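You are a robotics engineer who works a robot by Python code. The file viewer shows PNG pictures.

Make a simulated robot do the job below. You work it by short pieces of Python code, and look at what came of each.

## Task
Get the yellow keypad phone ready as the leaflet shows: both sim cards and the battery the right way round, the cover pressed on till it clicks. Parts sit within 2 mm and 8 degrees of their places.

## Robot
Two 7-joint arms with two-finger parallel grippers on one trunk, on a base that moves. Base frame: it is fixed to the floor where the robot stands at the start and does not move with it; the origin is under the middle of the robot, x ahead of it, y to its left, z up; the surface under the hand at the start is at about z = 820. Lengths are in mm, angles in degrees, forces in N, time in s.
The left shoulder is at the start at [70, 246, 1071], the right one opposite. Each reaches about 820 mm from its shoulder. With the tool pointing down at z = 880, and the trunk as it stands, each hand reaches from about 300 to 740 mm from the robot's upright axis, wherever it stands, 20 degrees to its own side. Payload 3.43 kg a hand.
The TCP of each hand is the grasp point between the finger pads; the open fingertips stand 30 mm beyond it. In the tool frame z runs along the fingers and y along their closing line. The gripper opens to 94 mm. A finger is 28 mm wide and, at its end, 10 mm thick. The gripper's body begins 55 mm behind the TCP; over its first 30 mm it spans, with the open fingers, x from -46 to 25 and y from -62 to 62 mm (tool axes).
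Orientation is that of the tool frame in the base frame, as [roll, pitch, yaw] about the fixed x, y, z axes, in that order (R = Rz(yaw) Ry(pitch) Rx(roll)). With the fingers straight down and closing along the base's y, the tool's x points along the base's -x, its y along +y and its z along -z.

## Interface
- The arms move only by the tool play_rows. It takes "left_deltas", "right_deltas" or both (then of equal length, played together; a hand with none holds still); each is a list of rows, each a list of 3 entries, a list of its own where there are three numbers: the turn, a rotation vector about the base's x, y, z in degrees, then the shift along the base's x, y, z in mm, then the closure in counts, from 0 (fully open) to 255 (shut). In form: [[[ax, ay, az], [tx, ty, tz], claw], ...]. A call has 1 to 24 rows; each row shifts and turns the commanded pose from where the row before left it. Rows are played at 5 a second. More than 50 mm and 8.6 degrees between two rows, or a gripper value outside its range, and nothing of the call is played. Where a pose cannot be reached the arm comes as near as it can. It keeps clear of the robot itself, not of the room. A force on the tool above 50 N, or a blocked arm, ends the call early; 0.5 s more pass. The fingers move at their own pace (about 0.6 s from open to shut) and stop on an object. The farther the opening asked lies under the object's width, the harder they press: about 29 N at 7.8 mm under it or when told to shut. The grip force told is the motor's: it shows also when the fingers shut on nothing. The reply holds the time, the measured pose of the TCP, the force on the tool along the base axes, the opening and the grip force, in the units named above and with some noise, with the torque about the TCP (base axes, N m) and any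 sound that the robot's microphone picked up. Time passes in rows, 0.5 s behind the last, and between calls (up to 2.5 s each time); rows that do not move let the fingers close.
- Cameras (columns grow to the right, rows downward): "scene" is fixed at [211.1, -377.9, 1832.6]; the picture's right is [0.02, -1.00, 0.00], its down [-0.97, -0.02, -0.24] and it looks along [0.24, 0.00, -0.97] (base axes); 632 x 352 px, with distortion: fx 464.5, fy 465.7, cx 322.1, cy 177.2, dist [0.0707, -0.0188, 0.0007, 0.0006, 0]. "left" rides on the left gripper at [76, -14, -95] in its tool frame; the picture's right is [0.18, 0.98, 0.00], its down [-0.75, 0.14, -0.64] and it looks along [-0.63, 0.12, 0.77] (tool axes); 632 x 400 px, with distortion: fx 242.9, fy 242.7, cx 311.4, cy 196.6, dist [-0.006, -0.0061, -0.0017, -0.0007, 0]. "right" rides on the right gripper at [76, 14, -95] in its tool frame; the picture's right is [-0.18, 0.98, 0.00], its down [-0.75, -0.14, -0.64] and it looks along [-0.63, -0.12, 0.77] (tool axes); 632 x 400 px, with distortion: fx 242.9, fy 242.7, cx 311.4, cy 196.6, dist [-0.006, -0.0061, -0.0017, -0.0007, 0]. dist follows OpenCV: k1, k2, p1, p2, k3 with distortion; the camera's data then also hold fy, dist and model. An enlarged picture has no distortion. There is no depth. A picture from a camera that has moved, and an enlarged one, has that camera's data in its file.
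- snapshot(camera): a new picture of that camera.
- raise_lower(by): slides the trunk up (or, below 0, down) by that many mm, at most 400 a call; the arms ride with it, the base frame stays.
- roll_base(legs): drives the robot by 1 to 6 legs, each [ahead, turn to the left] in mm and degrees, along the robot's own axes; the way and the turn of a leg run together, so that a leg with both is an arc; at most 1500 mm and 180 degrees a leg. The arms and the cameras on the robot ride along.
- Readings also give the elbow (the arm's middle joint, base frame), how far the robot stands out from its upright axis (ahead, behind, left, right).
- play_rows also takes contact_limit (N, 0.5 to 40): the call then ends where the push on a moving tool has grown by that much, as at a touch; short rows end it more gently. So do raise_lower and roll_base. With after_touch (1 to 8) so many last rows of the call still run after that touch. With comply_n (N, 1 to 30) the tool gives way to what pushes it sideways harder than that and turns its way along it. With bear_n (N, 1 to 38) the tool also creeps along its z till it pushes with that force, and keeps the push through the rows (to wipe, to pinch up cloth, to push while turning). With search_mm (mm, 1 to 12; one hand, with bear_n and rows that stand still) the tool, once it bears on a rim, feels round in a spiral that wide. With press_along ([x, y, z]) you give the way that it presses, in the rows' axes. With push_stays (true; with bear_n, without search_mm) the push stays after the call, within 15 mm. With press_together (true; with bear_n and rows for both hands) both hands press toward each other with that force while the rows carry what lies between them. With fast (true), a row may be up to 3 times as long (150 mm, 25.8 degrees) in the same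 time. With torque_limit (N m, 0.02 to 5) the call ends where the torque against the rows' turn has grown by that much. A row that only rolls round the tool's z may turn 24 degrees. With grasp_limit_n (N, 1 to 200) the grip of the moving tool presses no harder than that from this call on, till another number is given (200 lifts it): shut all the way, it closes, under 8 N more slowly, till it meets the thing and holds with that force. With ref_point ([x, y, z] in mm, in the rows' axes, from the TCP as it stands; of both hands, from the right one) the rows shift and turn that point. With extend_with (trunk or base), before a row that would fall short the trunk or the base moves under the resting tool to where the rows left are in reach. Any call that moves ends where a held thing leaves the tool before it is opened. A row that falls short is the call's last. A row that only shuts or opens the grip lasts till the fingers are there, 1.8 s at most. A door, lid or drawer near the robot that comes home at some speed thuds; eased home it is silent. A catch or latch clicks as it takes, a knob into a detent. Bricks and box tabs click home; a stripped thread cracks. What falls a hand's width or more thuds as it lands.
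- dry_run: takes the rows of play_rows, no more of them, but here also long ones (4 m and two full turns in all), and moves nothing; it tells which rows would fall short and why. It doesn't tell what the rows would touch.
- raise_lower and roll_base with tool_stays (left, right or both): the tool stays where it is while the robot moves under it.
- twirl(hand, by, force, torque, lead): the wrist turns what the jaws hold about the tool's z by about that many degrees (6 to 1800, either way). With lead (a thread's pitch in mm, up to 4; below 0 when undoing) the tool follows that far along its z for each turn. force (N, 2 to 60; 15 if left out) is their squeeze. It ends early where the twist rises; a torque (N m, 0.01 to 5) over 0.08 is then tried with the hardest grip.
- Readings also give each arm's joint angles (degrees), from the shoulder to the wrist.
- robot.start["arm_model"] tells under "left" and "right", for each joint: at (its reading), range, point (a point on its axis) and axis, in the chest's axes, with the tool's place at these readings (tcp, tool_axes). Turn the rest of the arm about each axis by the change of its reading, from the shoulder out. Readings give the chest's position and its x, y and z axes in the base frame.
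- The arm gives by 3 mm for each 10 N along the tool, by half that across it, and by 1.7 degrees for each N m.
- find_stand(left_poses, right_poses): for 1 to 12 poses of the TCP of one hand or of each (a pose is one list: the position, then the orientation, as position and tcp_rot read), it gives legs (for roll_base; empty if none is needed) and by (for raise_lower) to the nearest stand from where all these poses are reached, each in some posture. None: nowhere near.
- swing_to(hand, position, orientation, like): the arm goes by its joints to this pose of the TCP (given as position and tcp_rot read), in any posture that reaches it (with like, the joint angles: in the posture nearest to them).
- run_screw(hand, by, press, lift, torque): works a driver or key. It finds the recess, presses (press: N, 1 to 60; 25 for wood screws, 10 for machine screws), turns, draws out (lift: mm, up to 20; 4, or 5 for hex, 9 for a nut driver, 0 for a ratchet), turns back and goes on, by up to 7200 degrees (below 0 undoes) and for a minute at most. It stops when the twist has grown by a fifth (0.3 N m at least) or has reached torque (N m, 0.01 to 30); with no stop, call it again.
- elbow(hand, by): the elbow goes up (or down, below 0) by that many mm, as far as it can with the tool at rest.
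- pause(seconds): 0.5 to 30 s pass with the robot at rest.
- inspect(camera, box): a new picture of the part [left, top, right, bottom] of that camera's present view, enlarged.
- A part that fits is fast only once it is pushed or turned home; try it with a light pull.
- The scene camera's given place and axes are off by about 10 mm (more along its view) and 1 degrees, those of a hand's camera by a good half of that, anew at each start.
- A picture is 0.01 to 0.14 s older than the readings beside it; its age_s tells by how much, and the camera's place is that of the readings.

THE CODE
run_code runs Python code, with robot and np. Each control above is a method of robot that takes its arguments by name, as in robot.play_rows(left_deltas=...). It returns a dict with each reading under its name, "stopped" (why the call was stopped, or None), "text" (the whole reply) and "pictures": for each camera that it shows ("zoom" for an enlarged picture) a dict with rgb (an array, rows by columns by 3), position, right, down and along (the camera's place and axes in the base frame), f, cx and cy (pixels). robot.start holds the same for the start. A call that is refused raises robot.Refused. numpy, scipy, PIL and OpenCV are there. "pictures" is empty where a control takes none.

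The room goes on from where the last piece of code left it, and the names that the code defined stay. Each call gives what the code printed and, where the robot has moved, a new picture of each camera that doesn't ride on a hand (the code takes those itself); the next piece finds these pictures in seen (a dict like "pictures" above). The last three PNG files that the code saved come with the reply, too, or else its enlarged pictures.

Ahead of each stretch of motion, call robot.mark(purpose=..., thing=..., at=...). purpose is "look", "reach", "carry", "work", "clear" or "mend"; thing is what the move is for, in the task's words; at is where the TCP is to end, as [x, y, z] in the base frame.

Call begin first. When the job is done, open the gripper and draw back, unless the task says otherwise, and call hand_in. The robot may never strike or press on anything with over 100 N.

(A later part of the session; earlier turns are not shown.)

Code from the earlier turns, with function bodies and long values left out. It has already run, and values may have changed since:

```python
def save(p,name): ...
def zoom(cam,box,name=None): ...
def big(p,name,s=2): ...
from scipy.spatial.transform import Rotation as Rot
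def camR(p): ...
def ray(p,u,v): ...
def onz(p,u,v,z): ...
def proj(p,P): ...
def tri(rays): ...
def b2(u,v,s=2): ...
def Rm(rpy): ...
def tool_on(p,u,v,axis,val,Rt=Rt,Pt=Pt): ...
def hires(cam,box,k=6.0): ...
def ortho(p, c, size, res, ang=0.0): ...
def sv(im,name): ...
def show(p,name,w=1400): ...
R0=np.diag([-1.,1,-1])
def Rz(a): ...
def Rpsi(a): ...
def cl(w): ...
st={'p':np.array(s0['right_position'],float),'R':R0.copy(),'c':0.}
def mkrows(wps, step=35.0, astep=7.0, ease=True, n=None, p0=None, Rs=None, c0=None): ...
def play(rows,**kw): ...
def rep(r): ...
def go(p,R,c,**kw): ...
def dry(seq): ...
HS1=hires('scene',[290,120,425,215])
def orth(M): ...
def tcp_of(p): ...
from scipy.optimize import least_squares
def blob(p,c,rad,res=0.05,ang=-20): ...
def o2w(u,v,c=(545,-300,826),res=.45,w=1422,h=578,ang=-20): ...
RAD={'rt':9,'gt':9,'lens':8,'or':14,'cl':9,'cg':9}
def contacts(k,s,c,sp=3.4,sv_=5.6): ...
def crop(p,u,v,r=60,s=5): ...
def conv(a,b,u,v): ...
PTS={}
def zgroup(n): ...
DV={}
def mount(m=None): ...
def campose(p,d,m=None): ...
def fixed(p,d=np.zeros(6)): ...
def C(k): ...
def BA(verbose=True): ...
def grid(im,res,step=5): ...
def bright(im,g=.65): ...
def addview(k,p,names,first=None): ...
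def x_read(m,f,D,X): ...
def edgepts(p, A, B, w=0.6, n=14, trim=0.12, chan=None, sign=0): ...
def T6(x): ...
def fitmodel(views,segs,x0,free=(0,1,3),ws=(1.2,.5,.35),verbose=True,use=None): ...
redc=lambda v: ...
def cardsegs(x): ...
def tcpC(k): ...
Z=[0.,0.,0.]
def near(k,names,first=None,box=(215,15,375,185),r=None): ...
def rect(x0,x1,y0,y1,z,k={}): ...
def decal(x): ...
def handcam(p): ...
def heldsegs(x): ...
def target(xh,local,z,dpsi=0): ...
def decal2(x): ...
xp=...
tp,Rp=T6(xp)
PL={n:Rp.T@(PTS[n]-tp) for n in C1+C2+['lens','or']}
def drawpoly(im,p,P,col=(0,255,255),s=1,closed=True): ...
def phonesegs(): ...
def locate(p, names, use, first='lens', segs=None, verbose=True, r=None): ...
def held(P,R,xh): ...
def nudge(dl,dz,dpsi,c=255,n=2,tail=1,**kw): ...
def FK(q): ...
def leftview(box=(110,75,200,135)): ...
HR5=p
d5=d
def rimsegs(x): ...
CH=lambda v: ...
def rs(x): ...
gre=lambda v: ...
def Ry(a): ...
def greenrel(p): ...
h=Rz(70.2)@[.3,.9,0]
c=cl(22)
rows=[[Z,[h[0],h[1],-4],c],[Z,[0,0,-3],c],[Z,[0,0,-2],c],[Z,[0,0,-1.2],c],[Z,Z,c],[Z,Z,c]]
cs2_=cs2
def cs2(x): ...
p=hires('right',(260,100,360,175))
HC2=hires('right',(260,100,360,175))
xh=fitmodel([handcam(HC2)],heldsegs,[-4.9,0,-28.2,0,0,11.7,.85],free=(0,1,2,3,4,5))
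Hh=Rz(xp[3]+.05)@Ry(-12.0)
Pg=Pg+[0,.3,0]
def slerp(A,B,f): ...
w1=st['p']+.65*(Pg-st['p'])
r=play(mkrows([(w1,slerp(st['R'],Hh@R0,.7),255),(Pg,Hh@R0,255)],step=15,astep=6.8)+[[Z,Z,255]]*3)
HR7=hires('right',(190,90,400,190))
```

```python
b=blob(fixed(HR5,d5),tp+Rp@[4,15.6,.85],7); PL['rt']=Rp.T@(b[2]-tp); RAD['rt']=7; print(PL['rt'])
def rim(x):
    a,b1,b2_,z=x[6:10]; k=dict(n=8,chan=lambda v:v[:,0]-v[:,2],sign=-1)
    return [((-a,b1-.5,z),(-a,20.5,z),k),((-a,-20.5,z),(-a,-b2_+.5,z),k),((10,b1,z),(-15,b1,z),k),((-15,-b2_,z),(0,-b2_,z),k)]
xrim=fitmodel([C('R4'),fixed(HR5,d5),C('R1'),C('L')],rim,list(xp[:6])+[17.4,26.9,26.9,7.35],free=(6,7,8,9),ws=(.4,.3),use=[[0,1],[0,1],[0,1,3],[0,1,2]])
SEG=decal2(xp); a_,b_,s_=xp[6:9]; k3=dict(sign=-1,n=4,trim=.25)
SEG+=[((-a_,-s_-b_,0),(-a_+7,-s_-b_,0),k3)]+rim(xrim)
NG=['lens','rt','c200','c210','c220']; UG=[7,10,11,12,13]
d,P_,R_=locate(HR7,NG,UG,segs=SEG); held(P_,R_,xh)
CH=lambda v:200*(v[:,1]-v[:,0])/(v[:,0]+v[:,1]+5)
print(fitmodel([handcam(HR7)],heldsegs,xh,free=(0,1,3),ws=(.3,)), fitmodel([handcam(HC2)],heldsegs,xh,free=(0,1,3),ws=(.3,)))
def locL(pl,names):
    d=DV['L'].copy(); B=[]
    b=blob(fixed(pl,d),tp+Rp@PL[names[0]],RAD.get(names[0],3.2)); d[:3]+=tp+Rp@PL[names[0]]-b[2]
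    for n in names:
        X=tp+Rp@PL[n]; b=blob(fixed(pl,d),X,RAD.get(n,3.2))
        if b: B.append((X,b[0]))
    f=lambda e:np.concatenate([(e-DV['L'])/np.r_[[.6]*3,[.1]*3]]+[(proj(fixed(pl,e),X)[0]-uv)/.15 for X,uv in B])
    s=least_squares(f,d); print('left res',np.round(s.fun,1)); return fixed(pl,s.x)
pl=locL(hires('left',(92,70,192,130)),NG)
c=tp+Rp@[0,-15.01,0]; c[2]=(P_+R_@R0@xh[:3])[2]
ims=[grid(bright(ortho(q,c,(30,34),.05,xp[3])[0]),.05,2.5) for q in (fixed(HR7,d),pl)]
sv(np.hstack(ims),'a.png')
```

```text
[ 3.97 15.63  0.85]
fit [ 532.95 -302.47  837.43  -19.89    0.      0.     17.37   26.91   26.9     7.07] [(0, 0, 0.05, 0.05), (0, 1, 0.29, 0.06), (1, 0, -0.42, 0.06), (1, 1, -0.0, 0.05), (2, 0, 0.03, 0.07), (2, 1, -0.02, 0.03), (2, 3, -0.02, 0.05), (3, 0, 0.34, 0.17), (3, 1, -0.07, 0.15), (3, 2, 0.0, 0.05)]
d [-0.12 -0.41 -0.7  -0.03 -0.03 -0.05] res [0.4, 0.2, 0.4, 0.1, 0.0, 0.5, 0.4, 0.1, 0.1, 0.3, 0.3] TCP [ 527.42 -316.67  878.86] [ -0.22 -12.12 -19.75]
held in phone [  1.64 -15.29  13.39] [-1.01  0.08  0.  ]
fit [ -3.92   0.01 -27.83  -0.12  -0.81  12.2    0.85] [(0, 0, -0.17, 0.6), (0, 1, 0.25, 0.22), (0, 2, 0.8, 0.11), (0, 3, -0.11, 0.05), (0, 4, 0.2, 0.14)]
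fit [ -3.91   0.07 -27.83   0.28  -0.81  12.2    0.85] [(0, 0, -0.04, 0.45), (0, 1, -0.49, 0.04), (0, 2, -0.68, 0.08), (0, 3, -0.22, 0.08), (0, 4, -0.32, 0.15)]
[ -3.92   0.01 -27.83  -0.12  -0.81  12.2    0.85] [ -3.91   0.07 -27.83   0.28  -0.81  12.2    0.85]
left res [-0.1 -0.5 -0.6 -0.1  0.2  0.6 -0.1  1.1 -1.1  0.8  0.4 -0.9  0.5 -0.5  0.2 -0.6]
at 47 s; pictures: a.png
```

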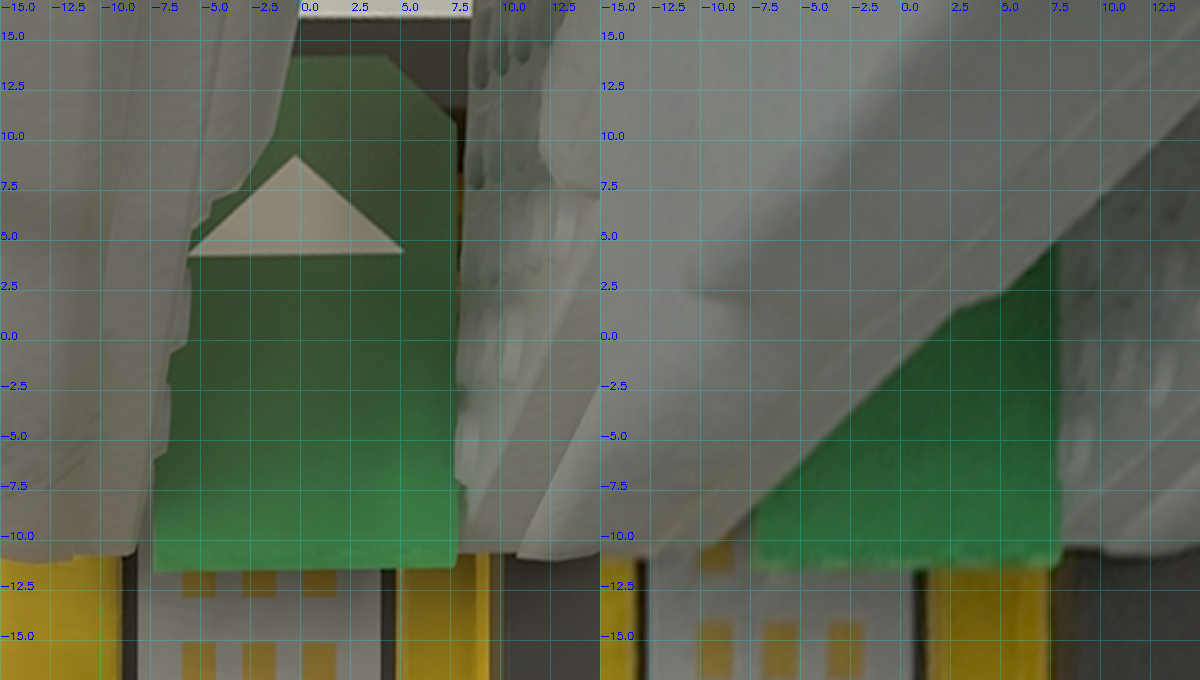

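```python
r=play([[Z,[-1.65,.88,-.88],255]]+[[Z,Z,255]]*4)
p=hires('right',(200,95,390,180)); d,P_,R_=locate(p,NG,UG,segs=SEG); held(P_,R_,xh); show(bright(p['rgb']),'a.png',800)
```

```text
stopped: None | t 48.1 cmd [ 524.34 -314.78  877.72] pos [526.5, -315.3, 878.6] rot [-179.8, 12.0, 160.4] F [0.3, 0.0, -0.2] T [0.01, 0.01, 0.01] w 14.9 g 3.1 {'left_mean force': [0.01, 0.06, 0.11], 'right_mean force': [0.18, 0.42, -0.09], "right joints allow a turn about the tool's z of": [40.0, -250.0]}
d [ 0.18 -0.41 -1.22 -0.06 -0.01  0.05] res [0.7, 1.0, 0.1, 1.3, 0.2, 1.1, 0.6, 0.0, 0.1, 0.3, 0.4] TCP [ 526.9  -315.11  878.53] [ -0.24 -12.05 -19.7 ]
held in phone [  0.59 -14.02  13.06] [-1.03  0.15  0.05]
at 48 s; pictures: scene, a.png
```

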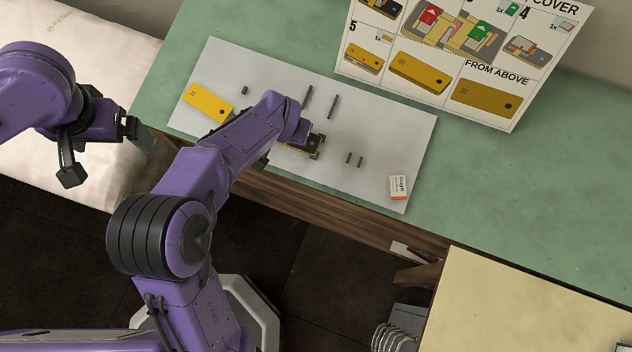

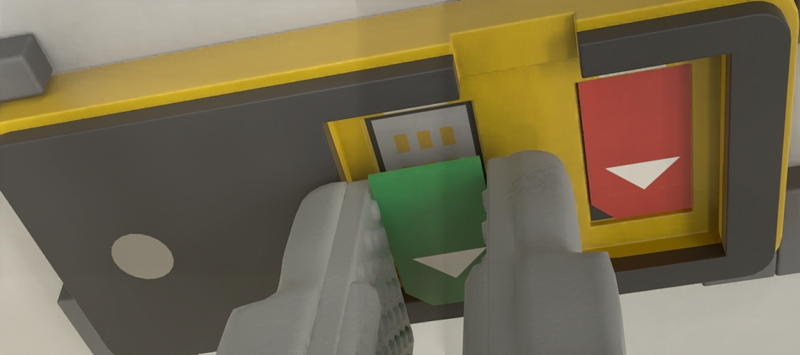

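```python
r=play([[Z,[-.85,-.85,0],255]]+[[Z,Z,255]]*4)
p=hires('right',(200,95,390,180)); d,P_,R_=locate(p,NG,UG,segs=SEG); held(P_,R_,xh); show(bright(p['rgb']),'a.png',800)
```

```text
stopped: None | t 49.6 cmd [ 523.49 -315.63  877.72] pos [524.7, -315.9, 878.1] rot [-179.8, 12.0, 160.4] F [0.2, 0.1, -1.9] T [0.04, 0.0, -0.01] w 14.9 g 3.4 {'left_mean force': [0.19, 0.04, 0.02], 'right_mean force': [-0.11, -0.08, 0.19], "right joints allow a turn about the tool's z of": [40.0, -250.0]}
d [-0.69  0.08 -0.03 -0.02  0.04 -0.05] res [0.4, 1.1, 0.2, 1.3, 1.6, 1.2, 0.7, 0.1, 0.1, 0.4, 0.3] TCP [ 525.43 -316.33  878.17] [ -0.25 -12.02 -19.71]
held in phone [ -0.39 -15.67  12.7 ] [-1.04  0.18  0.04]
at 50 s; pictures: scene, a.png
```

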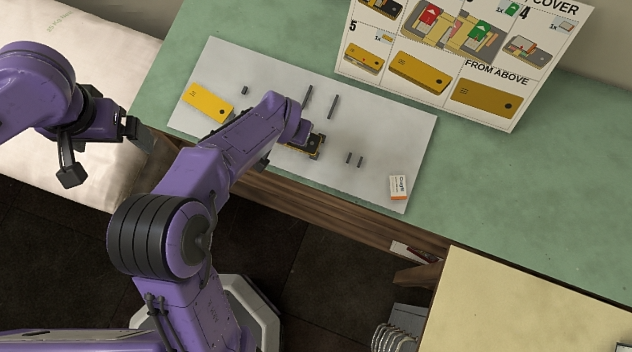

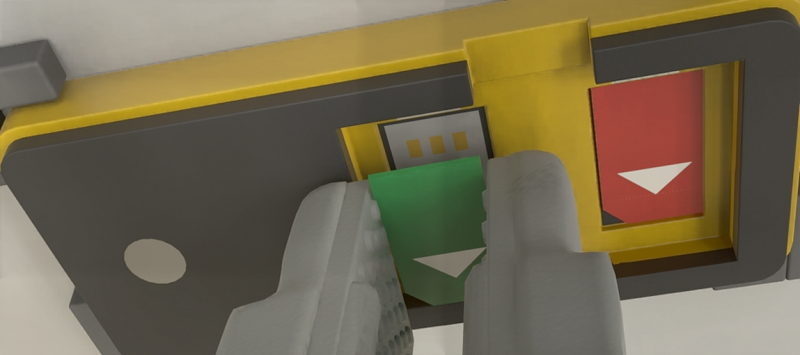

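```python
r=play([[[.55,-.55,0],Z,255]]+[[Z,Z,255]]*4)
p=hires('right',(200,95,390,180)); d,P_,R_=locate(p,NG,UG,segs=SEG); held(P_,R_,xh); show(bright(p['rgb']),'a.png',800)
```

```text
stopped: None | t 50.6 cmd [ 523.49 -315.63  877.72] pos [524.4, -316.3, 877.9] rot [179.6, 12.3, 160.2] F [-0.2, -0.4, -0.7] T [0.0, -0.02, -0.01] w 14.9 g 3.6 {'left_mean force': [0.0, 0.23, 0.32], 'right_mean force': [0.05, -0.4, 0.0], "right joints allow a turn about the tool's z of": [40.0, -250.0]}
d [-0.5  -0.46  0.36 -0.    0.01  0.04] res [0.4, 1.0, 0.3, 0.9, 2.5, 2.3, 0.7, 0.1, 0.1, 0.4, 0.4] TCP [ 524.86 -316.72  877.94] [  0.41 -12.29 -19.84]
held in phone [ -0.67 -15.91  12.48] [-0.39 -0.09  0.04]
at 51 s; pictures: scene, a.png
```

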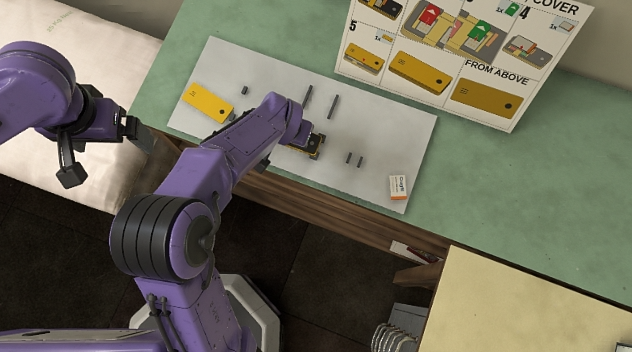

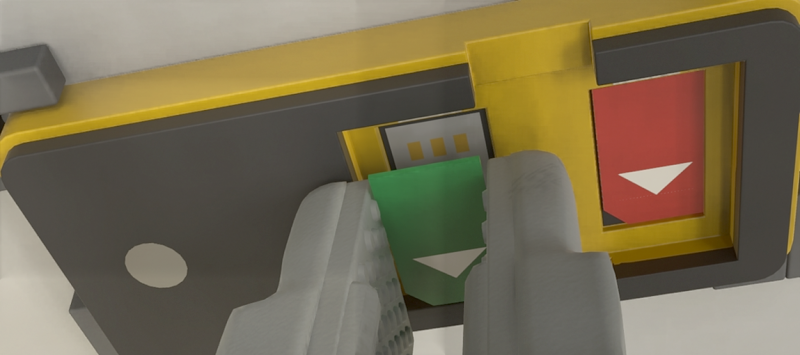

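```python
r=play([[Z,[.88,.85,0],255]]+[[Z,Z,255]]*4)
p=hires('right',(200,95,390,180)); d,P_,R_=locate(p,NG,UG,segs=SEG); held(P_,R_,xh); show(bright(p['rgb']),'a.png',800); print(p['spread'])
```

```text
stopped: None | t 51.7 cmd [ 524.37 -314.78  877.72] pos [527.0, -314.6, 878.6] rot [179.6, 12.3, 160.2] F [0.0, -0.6, 0.6] T [0.0, 0.01, 0.0] w 14.9 g 3.3 {'left_mean force': [-0.16, -0.1, -0.25], 'right_mean force': [0.04, 0.06, -0.25], "right joints allow a turn about the tool's z of": [40.0, -250.0]}
d [ 0.27  0.11  1.17  0.02  0.02 -0.01] res [0.6, 1.1, 0.3, 2.2, 0.6, 1.7, 0.6, 0.2, 0.1, 0.3, 0.4] TCP [ 526.8  -315.19  877.7 ] [  0.42 -12.31 -19.84]
held in phone [  0.65 -13.81  12.24] [-0.38 -0.11  0.05]
[0. 0. 0.]
at 52 s; pictures: scene, a.png
```

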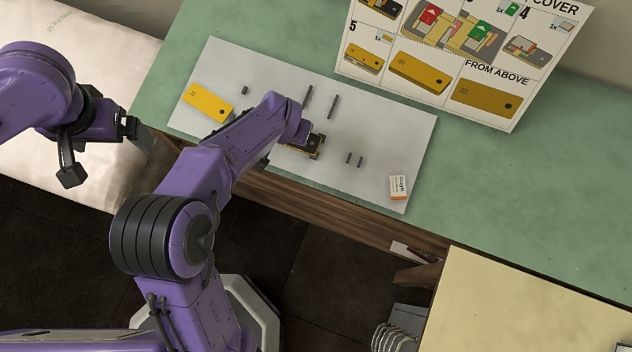

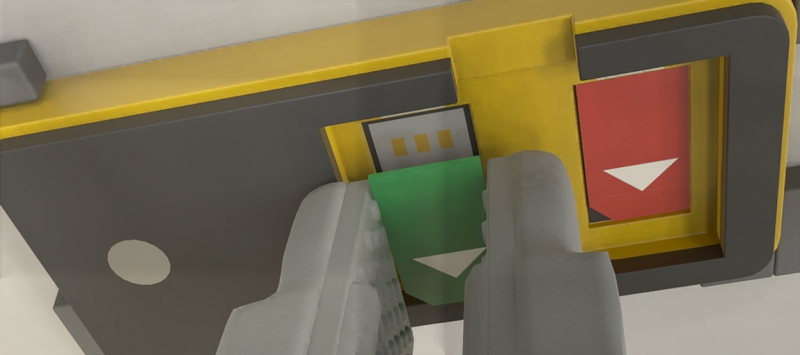

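```python
r=play([[Z,[-.45,-.45,0],255]]+[[Z,Z,255]]*4)
p=hires('right',(200,95,390,180)); d,P_,R_=locate(p,NG,UG,segs=SEG); held(P_,R_,xh); show(bright(p['rgb']),'a.png',800); print(p['spread'])
```

```text
stopped: None | t 52.8 cmd [ 523.92 -315.23  877.72] pos [525.0, -315.0, 876.8] rot [179.6, 12.3, 160.2] F [0.1, 0.5, -0.4] T [-0.02, -0.03, 0.01] w 14.9 g 3.3 {'left_mean force': [-0.12, 0.32, -0.12], 'right_mean force': [-0.1, 0.22, -0.05], "right joints allow a turn about the tool's z of": [40.0, -250.0]}
d [-1.17 -1.48  0.7  -0.05  0.03 -0.05] res [1.0, 0.9, 0.1, 1.4, 3.4, 0.6, 0.2, 0.2, 0.4, 0.4] TCP [ 525.83 -315.33  877.51] [  0.43 -12.32 -19.85]
held in phone [ -0.21 -14.26  12.05] [-0.37 -0.13  0.05]
[0. 0. 0.]
at 53 s; pictures: scene, a.png
```

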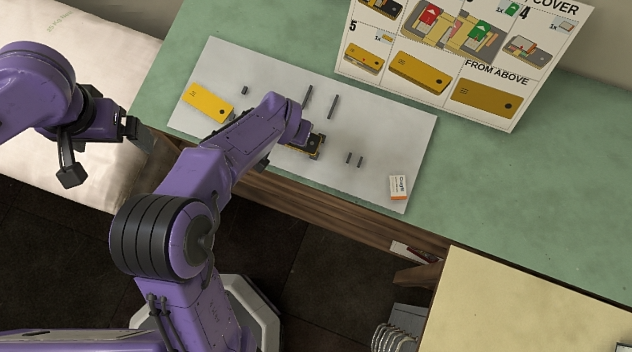

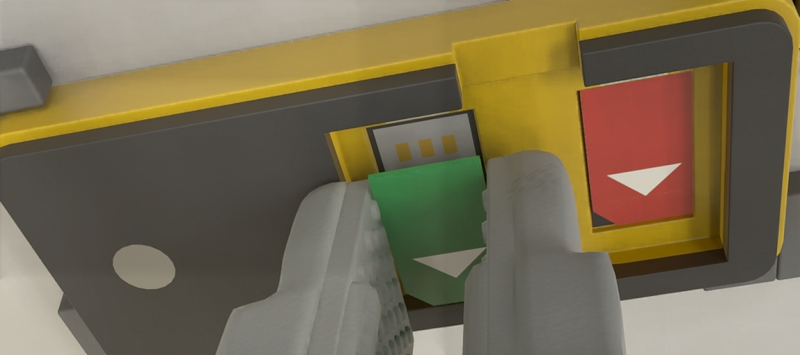

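```python
r=play([[Z,[0,-.2,0],255]]+[[Z,Z,255]]*4)
p=hires('right',(200,95,390,180)); d,P_,R_=locate(p,NG,UG,segs=SEG); held(P_,R_,xh); print(p['spread'])
pl=locL(hires('left',(92,70,192,130)),NG)
c=tp+Rp@[0,-15.01,0]; c[2]=(P_+R_@R0@xh[:3])[2]
ims=[grid(bright(ortho(q,c,(30,34),.05,xp[3])[0]),.05,2.5) for q in (fixed(p,d),pl)]
sv(np.hstack(ims),'a.png')
```

```text
stopped: None | t 53.9 cmd [ 523.92 -315.43  877.72] pos [525.0, -315.0, 876.8] rot [179.6, 12.3, 160.2] F [0.3, 0.9, 0.8] T [0.0, -0.01, -0.01] w 14.9 g 3.1 {'left_mean force': [0.19, 0.16, 0.19], 'right_mean force': [-0.16, 0.12, 0.11], "right joints allow a turn about the tool's z of": [40.0, -250.0]}
d [-1.14 -1.48  0.69 -0.03  0.06 -0.04] res [0.9, 1.3, 0.3, 2.8, 1.3, 3.1, 0.7, 0.2, 0.2, 0.4, 0.4] TCP [ 525.86 -315.34  877.51] [  0.44 -12.29 -19.83]
held in phone [ -0.19 -14.25  12.05] [-0.36 -0.09  0.06]
[0. 0. 0.]
left res [-0.1 -0.6 -0.6 -0.1  0.2  0.7 -0.1  1.7 -1.4  1.5  1.5 -2.1 -0.1 -1.2]
at 54 s; pictures: scene, a.png
```

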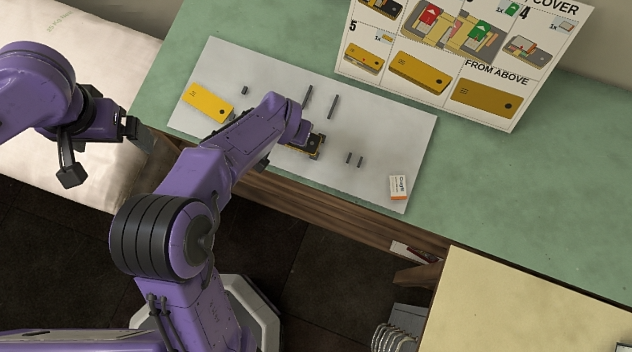

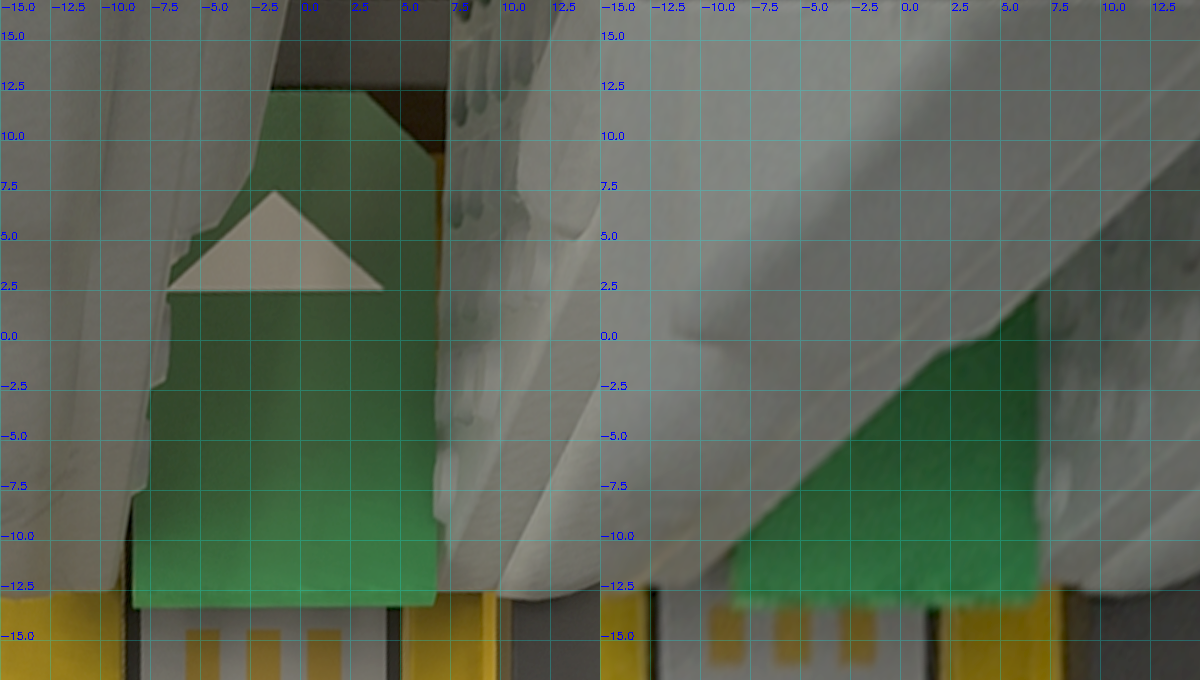

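```python
r=play([[Z,[0,-.2,0],255]]+[[Z,Z,255]]*4)
p=hires('right',(200,95,390,180)); d,P_,R_=locate(p,NG,UG,segs=SEG); held(P_,R_,xh); print(p['spread']); show(bright(p['rgb']),'a.png',800)
```

```text
stopped: None | t 55.0 cmd [ 523.92 -315.63  877.72] pos [525.0, -314.9, 876.8] rot [179.6, 12.3, 160.2] F [-1.0, -0.2, -0.2] T [-0.02, 0.0, -0.06] w 14.9 g 3.3 {'left_mean force': [0.13, 0.18, 0.0], 'right_mean force': [0.23, -0.04, -0.4], "right joints allow a turn about the tool's z of": [40.0, -250.0]}
d [-1.14 -1.47  0.69 -0.06  0.03 -0.05] res [0.9, 1.0, 0.1, 1.5, 3.5, 0.6, 0.2, 0.2, 0.4, 0.4] TCP [ 525.86 -315.32  877.5 ] [  0.43 -12.32 -19.84]
held in phone [ -0.18 -14.25  12.04] [-0.38 -0.12  0.05]
[0. 0. 0.]
at 55 s; pictures: scene, a.png
```

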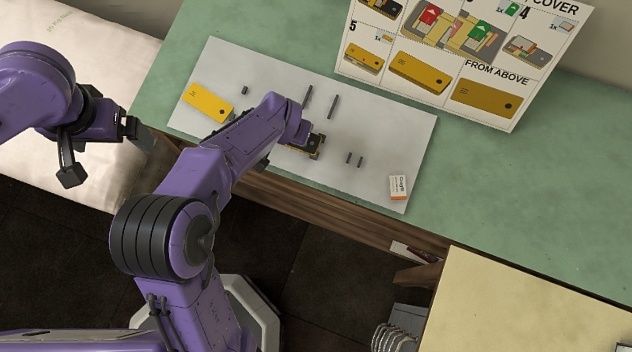

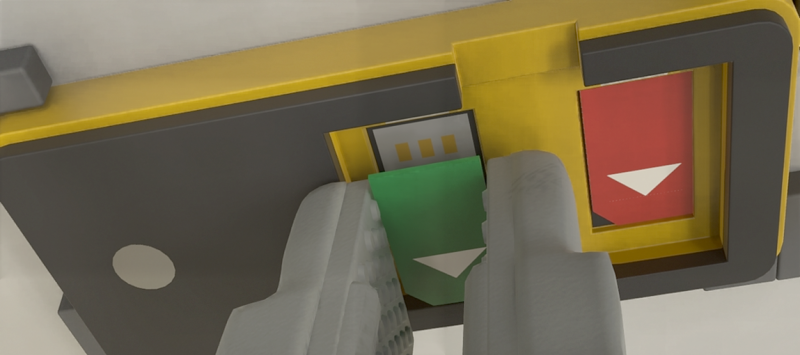

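```python
r=play([[Z,[0,-.25,0],255]]+[[Z,Z,255]]*4)
p=hires('right',(200,95,390,180)); d,P_,R_=locate(p,NG,UG,segs=SEG); held(P_,R_,xh); print(p['spread']); show(bright(p['rgb']),'a.png',800)
```

```text
stopped: None | t 56.1 cmd [ 523.92 -315.88  877.72] pos [525.1, -316.8, 876.5] rot [179.6, 12.3, 160.2] F [-0.5, 0.6, -0.7] T [0.0, 0.05, -0.01] w 14.9 g 3.0 {'left_mean force': [-0.31, -0.07, 0.22], 'right_mean force': [0.12, 0.03, 0.0], "right joints allow a turn about the tool's z of": [40.0, -250.0]}
d [ 0.75 -0.66  0.22  0.01  0.04  0.02] res [0.5, 1.0, 0.3, 1.5, 1.4, 2.2, 0.7, 0.2, 0.1, 0.3, 0.3] TCP [ 525.98 -316.43  877.28] [  0.4  -12.31 -19.85]
held in phone [  0.3  -15.26  11.82] [-0.4  -0.11  0.03]
[0. 0. 0.]
at 56 s; pictures: scene, a.png
```

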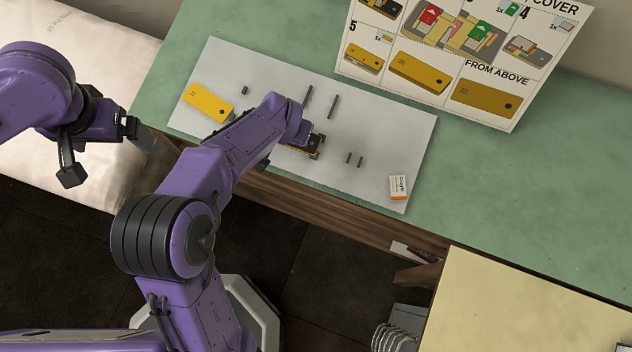

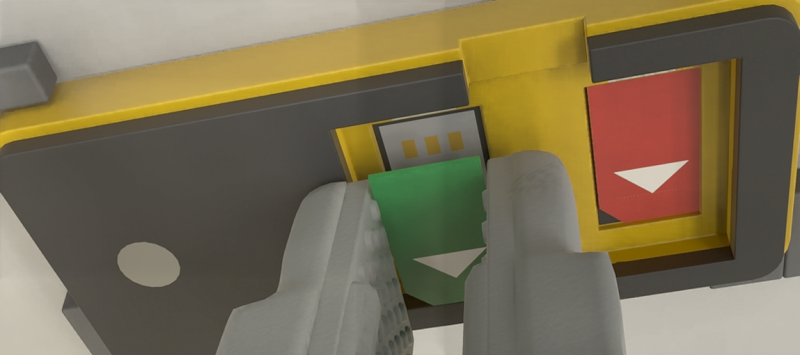

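```python
robot.mark(purpose='clear',thing='green sim card',at=st['p'].tolist())
c=cl(26)
r=play([[Z,Z,c]]*2)
p=hires('right',(200,95,390,180)); d,P_,R_=locate(p,['lens','rt'],[12,13],segs=SEG); HR9=p; d9=d
big(dict(rgb=bright(p['rgb'][:,400:1100])),'a.png')
pl=locL(hires('left',(92,70,192,130)),['lens','rt'])
c=tp+Rp@[0,-15.01,.8]
ims=[grid(bright(ortho(q,c,(30,34),.05,xp[3])[0]),.05,2.5) for q in (fixed(p,d),pl)]
sv(np.hstack(ims),'b.png')
```

```text
stopped: None | t 56.9 cmd [ 523.92 -315.88  877.72] pos [526.4, -316.5, 878.8] rot [179.6, 12.2, 160.2] F [-0.8, -0.8, 0.8] T [-0.01, -0.02, -0.01] w 25.9 g 0.0 {'left_mean force': [0.28, -0.25, -0.27], 'right_mean force': [-0.17, 0.03, 0.12], "right joints allow a turn about the tool's z of": [40.0, -250.0]}
d [-0.72  0.29  1.14 -0.14 -0.04  0.06] res [0.8, 0.9, 0.1, 0.3, 0.4] TCP [ 526.1  -316.56  878.16] [  0.45 -12.31 -19.83]
Traceback (most recent call last):
  File "code59", line 7, in <module>
    pl=locL(hires('left',(92,70,192,130)),['lens','rt'])
  File "code50", line 15, in locL
    b=blob(fixed(pl,d),tp+Rp@PL[names[0]],RAD.get(names[0],3.2)); d[:3]+=tp+Rp@PL[names[0]]-b[2]
                                                                                            ~^^^
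TypeError: 'NoneType' object is not subscriptable
at 57 s; pictures: scene, a.png
```

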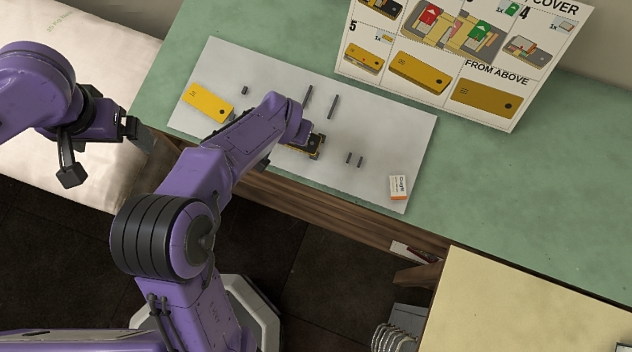

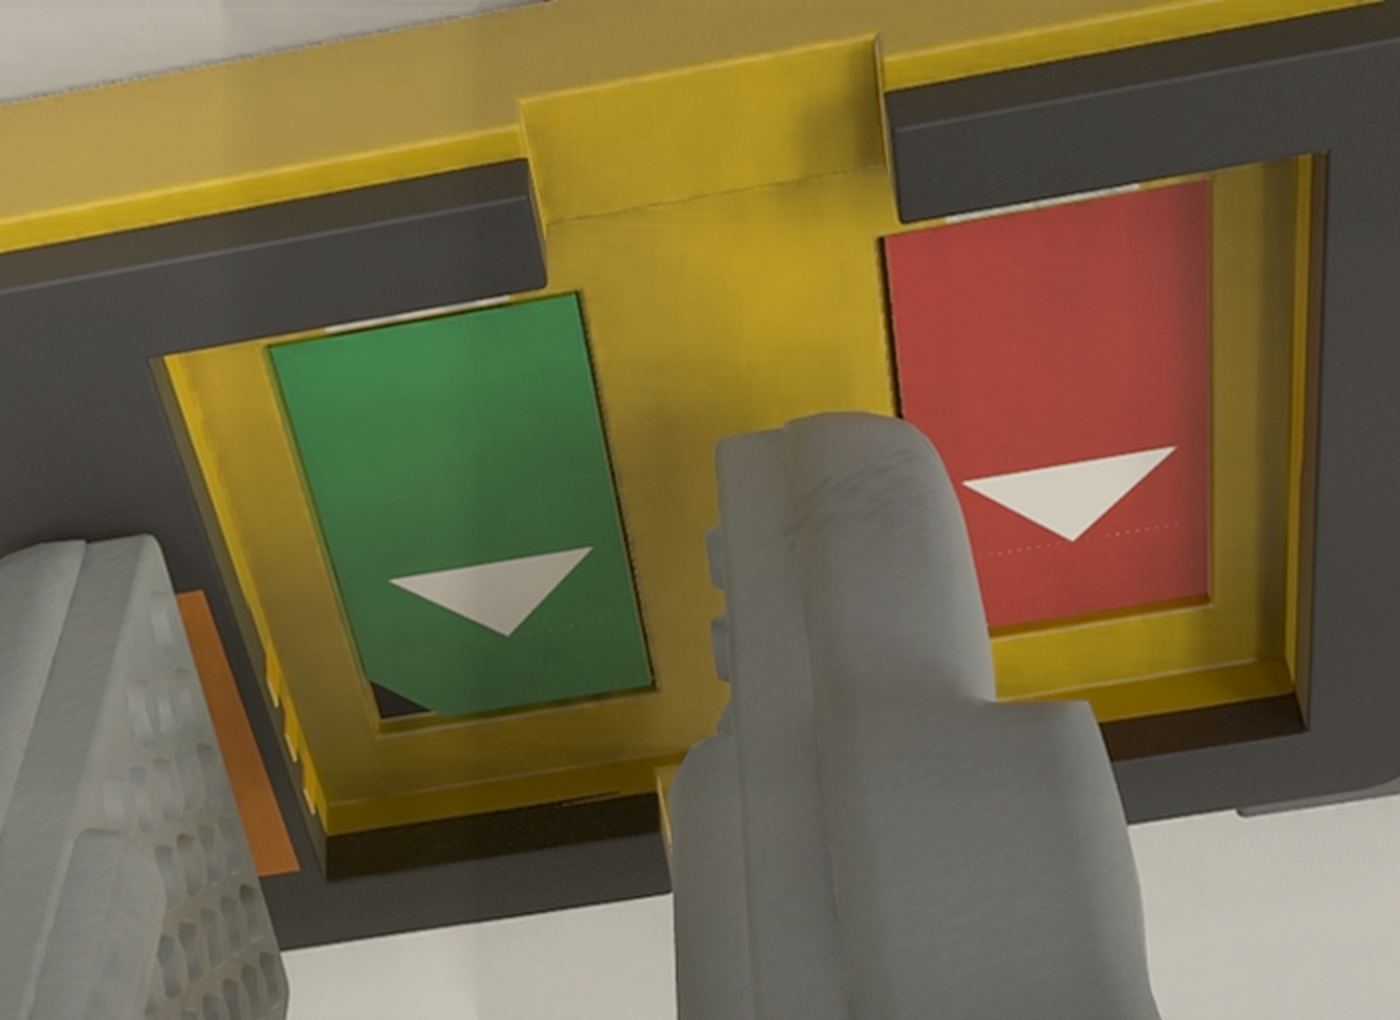

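```python
qS=fixed(HS1,DV['S'])
ims=[grid(bright(ortho(q,[419,-547,837.3],(46,66),.08,2)[0],.8),.08,5) for q in (qS,C('R0'))]
sv(np.hstack(ims),'a.png')
cc=(PTS['cl']+PTS['cg'])/2; ang=np.degrees(np.arctan2(*(PTS['cg']-PTS['cl'])[1::-1])); print(cc,ang,np.linalg.norm(PTS['cg']-PTS['cl']))
ims=[grid(bright(ortho(C(k),cc,(62,128),.13,ang)[0],.8),.13,5) for k in ('S','R0','L')]
sv(np.hstack(ims),'b.png')
```

```text
[ 606.38 -120.94  836.42] 58.210083546929766 79.94915201679157
at 57 s; pictures: a.png, b.png
```

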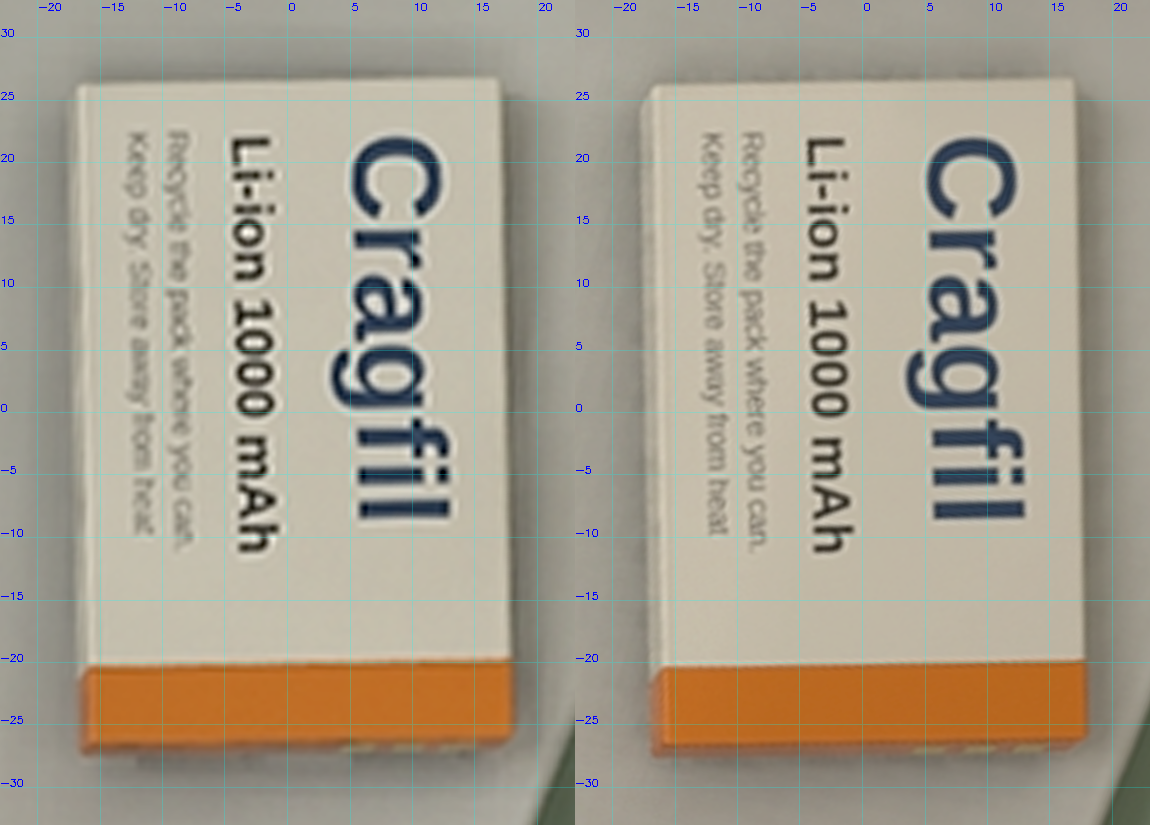

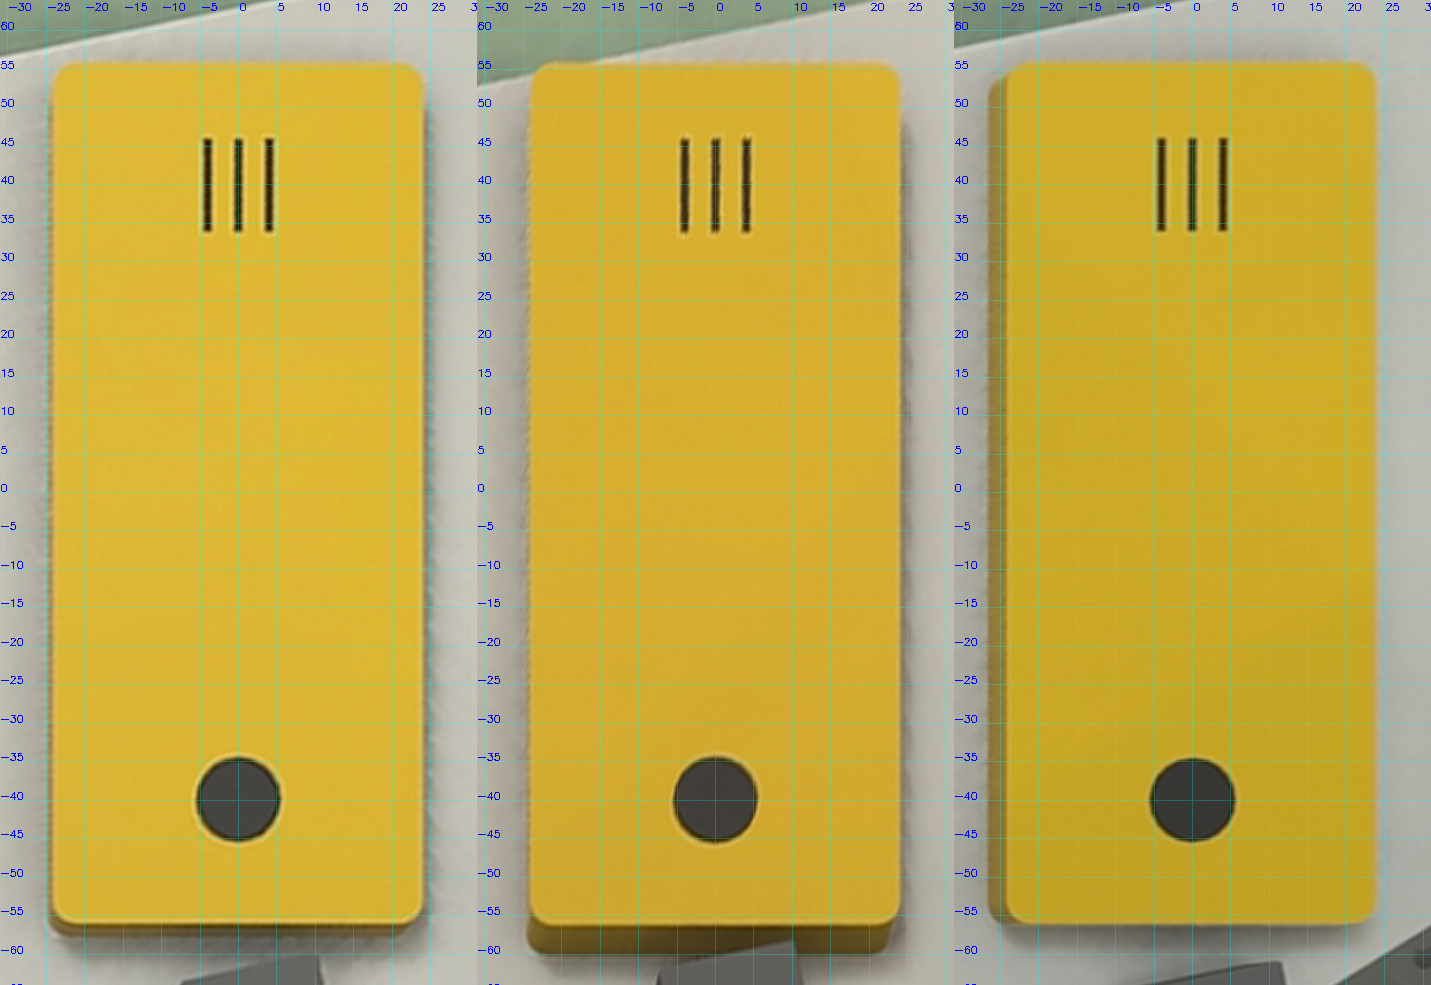

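```python
Pg=np.array([419.0,-547.4,876]); Rb=Rpsi(2.85)
robot.mark(purpose='reach',thing='battery',at=[419,-547.4,864.5])
w1=st['p']+.12*(Pg-st['p']); w1[2]=897; w2=st['p']+.85*(Pg-st['p']); w2[2]=897
r=play(mkrows([(w1,slerp(st['R'],Rb,.2),cl(32)),(w2,slerp(st['R'],Rb,.9),cl(44)),(Pg,Rb,cl(44))],step=38)+[[Z,Z,cl(44)]]*2); print(r['right_joint angles'],r['chest position'])
HB=hires('right',(240,85,385,190)); show(bright(HB['rgb']),'a.png')
HS2=hires('scene',(250,105,350,160)); HL2=hires('left',(85,55,190,135))
pl=locL(HL2,['lens','rt','or'])
ims=[grid(bright(ortho(q,tp+[0,0,.8],(60,40),.085,xp[3])[0]),.085,2.5) for q in (fixed(HS2,DV['S']),pl)]
sv(np.hstack(ims),'b.png')
for y in (15.6,-14.8):
    rays=[ray(q,*blob(q,tp+Rp@[4.2,y,.85],7)[0]) for q in (fixed(HS2,DV['S']),pl,fixed(HR9,d9))]; X,e=tri(rays); print(Rp.T@(X-tp),e)
```

```text
stopped: None | t 59.8 cmd [ 419.  -547.4  876. ] pos [419.5, -548.4, 877.3] rot [-180.0, -0.1, -177.0] F [-0.3, -0.6, 0.9] T [-0.02, 0.01, -0.02] w 42.8 g 0.0 {'left_mean force': [-0.18, -0.08, 0.24], 'right_mean force': [0.06, -0.32, -0.44], "right joints allow a turn about the tool's z of": [230.0, -180.0]}
[147.2, 20.9, -36.1, 96.4, 20.2, -53.4, -33.8] [-0.9, -0.7, 1069.7]
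left res [ 0.1 -0.5 -0.6 -0.1  0.3  0.5  0.2  0.2 -0.2 -0.3  0.   0.1]
[ 4.09 15.62  0.73] [0.05, 0.04, 0.01]
[  4.31 -14.58   0.72] [0.06, 0.03, 0.03]
at 60 s; pictures: scene, a.png, b.png
```

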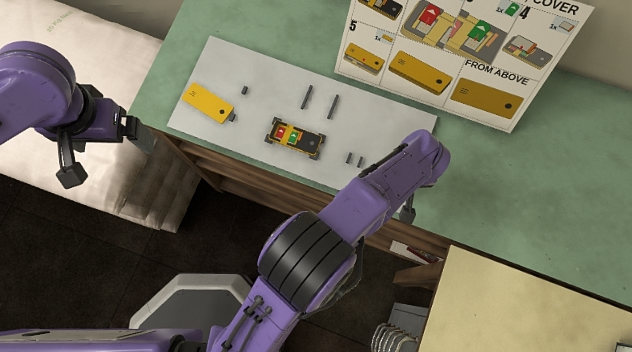

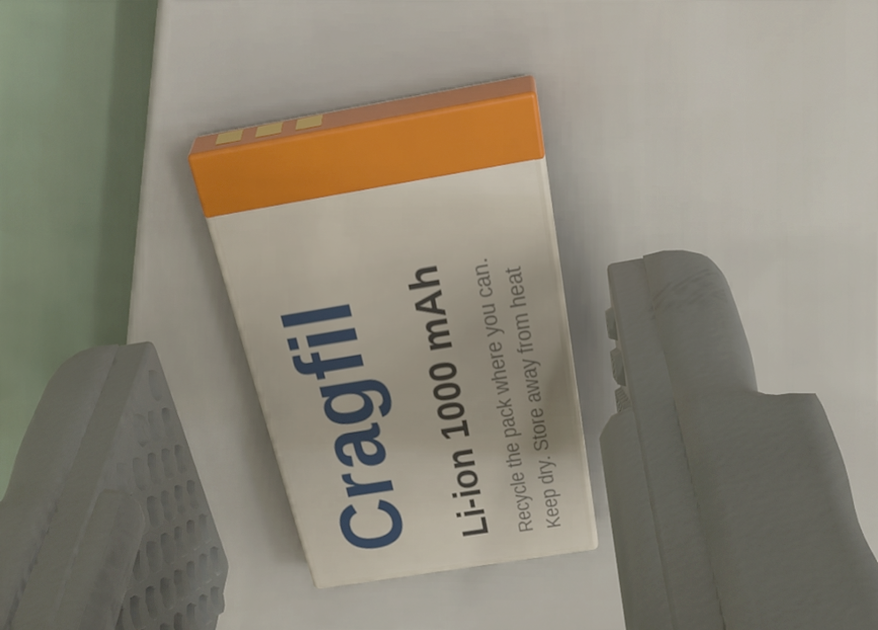

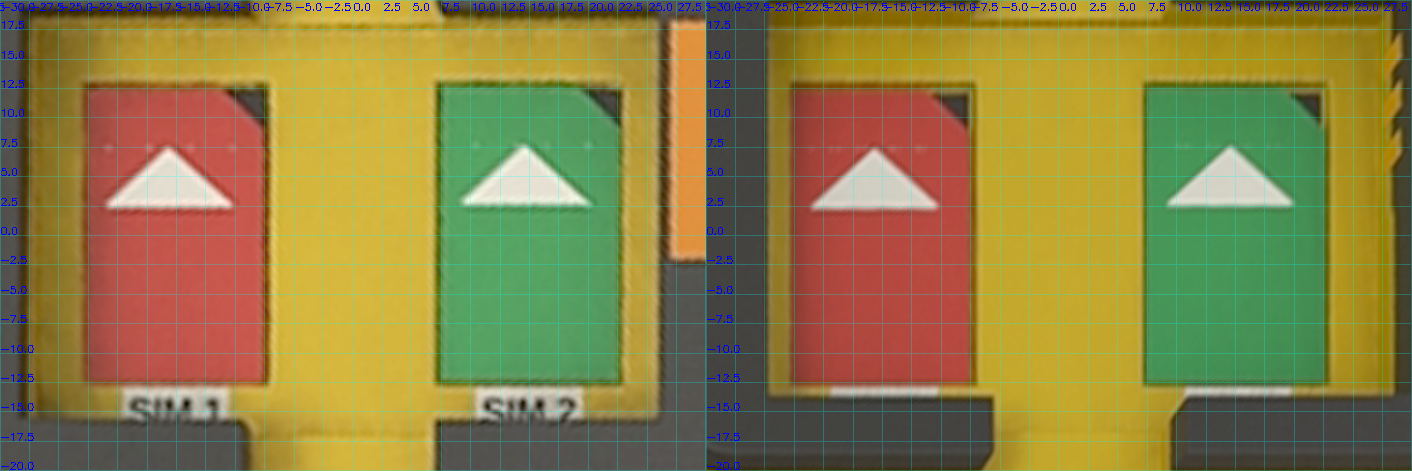

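```python
org=lambda v:200*(v[:,0]-v[:,2])/(v[:,0]+v[:,2]+5)
def batsegs(x):
    h,ob,W,L=x[6:10]; k=dict(sign=-1); ko=dict(chan=org,sign=-1)
    return [((-19,-W,-.15),(26,-W,-.15),k),((L,-16,-.15),(L,16,-.15),k),((26,W,-.3),(-19,W,-.3),k),((-L,16,-h+.15),(-L,-16,-h+.15),dict(chan=lambda v:v[:,0]-v[:,2],sign=-1)),((ob,-16,0),(ob,16,0),dict(sign=1)),((-L,16,-.1),(-L,-2,-.1),dict(chan=lambda v:v[:,0]-v[:,2],sign=-1))]
hc=handcam(HB); uv=np.array([(189,157),(316,588),(598,548),(536,93)],float); BT=np.array([(-26.5,-17,0),(26.5,-17,0),(26.5,17,0),(-26.5,17,0)])
def rs(x):
    t,R=T6(np.r_[x,0,0]); return (proj(hc,t+BT@R.T)-uv).ravel()
s=least_squares(rs,[0,0,-39,0]); print(s.x,s.fun)
xb=fitmodel([hc],batsegs,list(s.x)+[0,0,5.6,-20.1,17,26.5],free=(0,1,2,3,5,6,7),ws=(.4,.3))
print(tcp_of(HB)[0])
sv(grid(bright(ortho(hc,xb[:3],(42,62),.07,xb[3])[0]),.07,5),'a.png')
```

```text
[ -0.3    0.79 -41.08   0.02] [ 0.21 -0.39 -0.03  0.08  0.26  0.12 -0.39  0.21]
fit [ -0.92   0.88 -39.93   0.05   0.     0.17   4.92 -20.15  17.    26.5 ] [(0, 0, 0.02, 0.16), (0, 1, -0.0, 0.09), (0, 2, 0.02, 0.11), (0, 3, -0.0, 0.03), (0, 4, 0.01, 0.05), (0, 5, 0.0, 0.04)]
[ 419.82 -550.08  877.44]
at 60 s; pictures: a.png
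```

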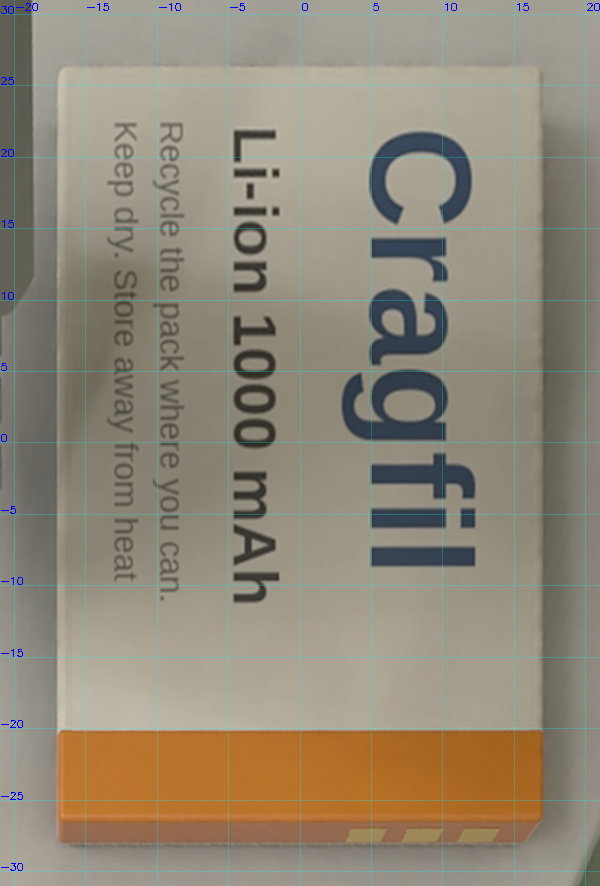

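```python
c=cl(42)
r=play(mkrows([(st['p']+[-.95,.85,-12.8],st['R'],c)],n=4)+[[Z,Z,c]]*2)
p=hires('right',(240,95,385,190)); show(bright(p['rgb']),'a.png'); hc=handcam(p)
xb2=fitmodel([hc],batsegs,[0,0,-27]+list(xb[3:]),free=(0,1,2,3),ws=(1.5,.5,.3))
```

```text
stopped: None | t 61.1 cmd [ 418.05 -546.55  863.2 ] pos [419.0, -547.3, 863.5] rot [-179.9, -0.1, -177.0] F [-0.5, -0.7, 0.1] T [0.0, -0.03, 0.0] w 42.8 g 0.1 {'left_mean force': [-0.06, 0.53, 0.06], 'right_mean force': [-0.35, -0.3, -0.07], "right joints allow a turn about the tool's z of": [230.0, -180.0]}
fit [ -0.17   0.47 -26.71   0.09   0.     0.17   4.92 -20.15  17.    26.5 ] [(0, 0, 0.01, 0.36), (0, 2, 0.01, 0.16), (0, 3, 0.06, 0.06), (0, 4, 0.06, 0.07), (0, 5, 0.01, 0.07)]
at 61 s; pictures: scene, a.png
```

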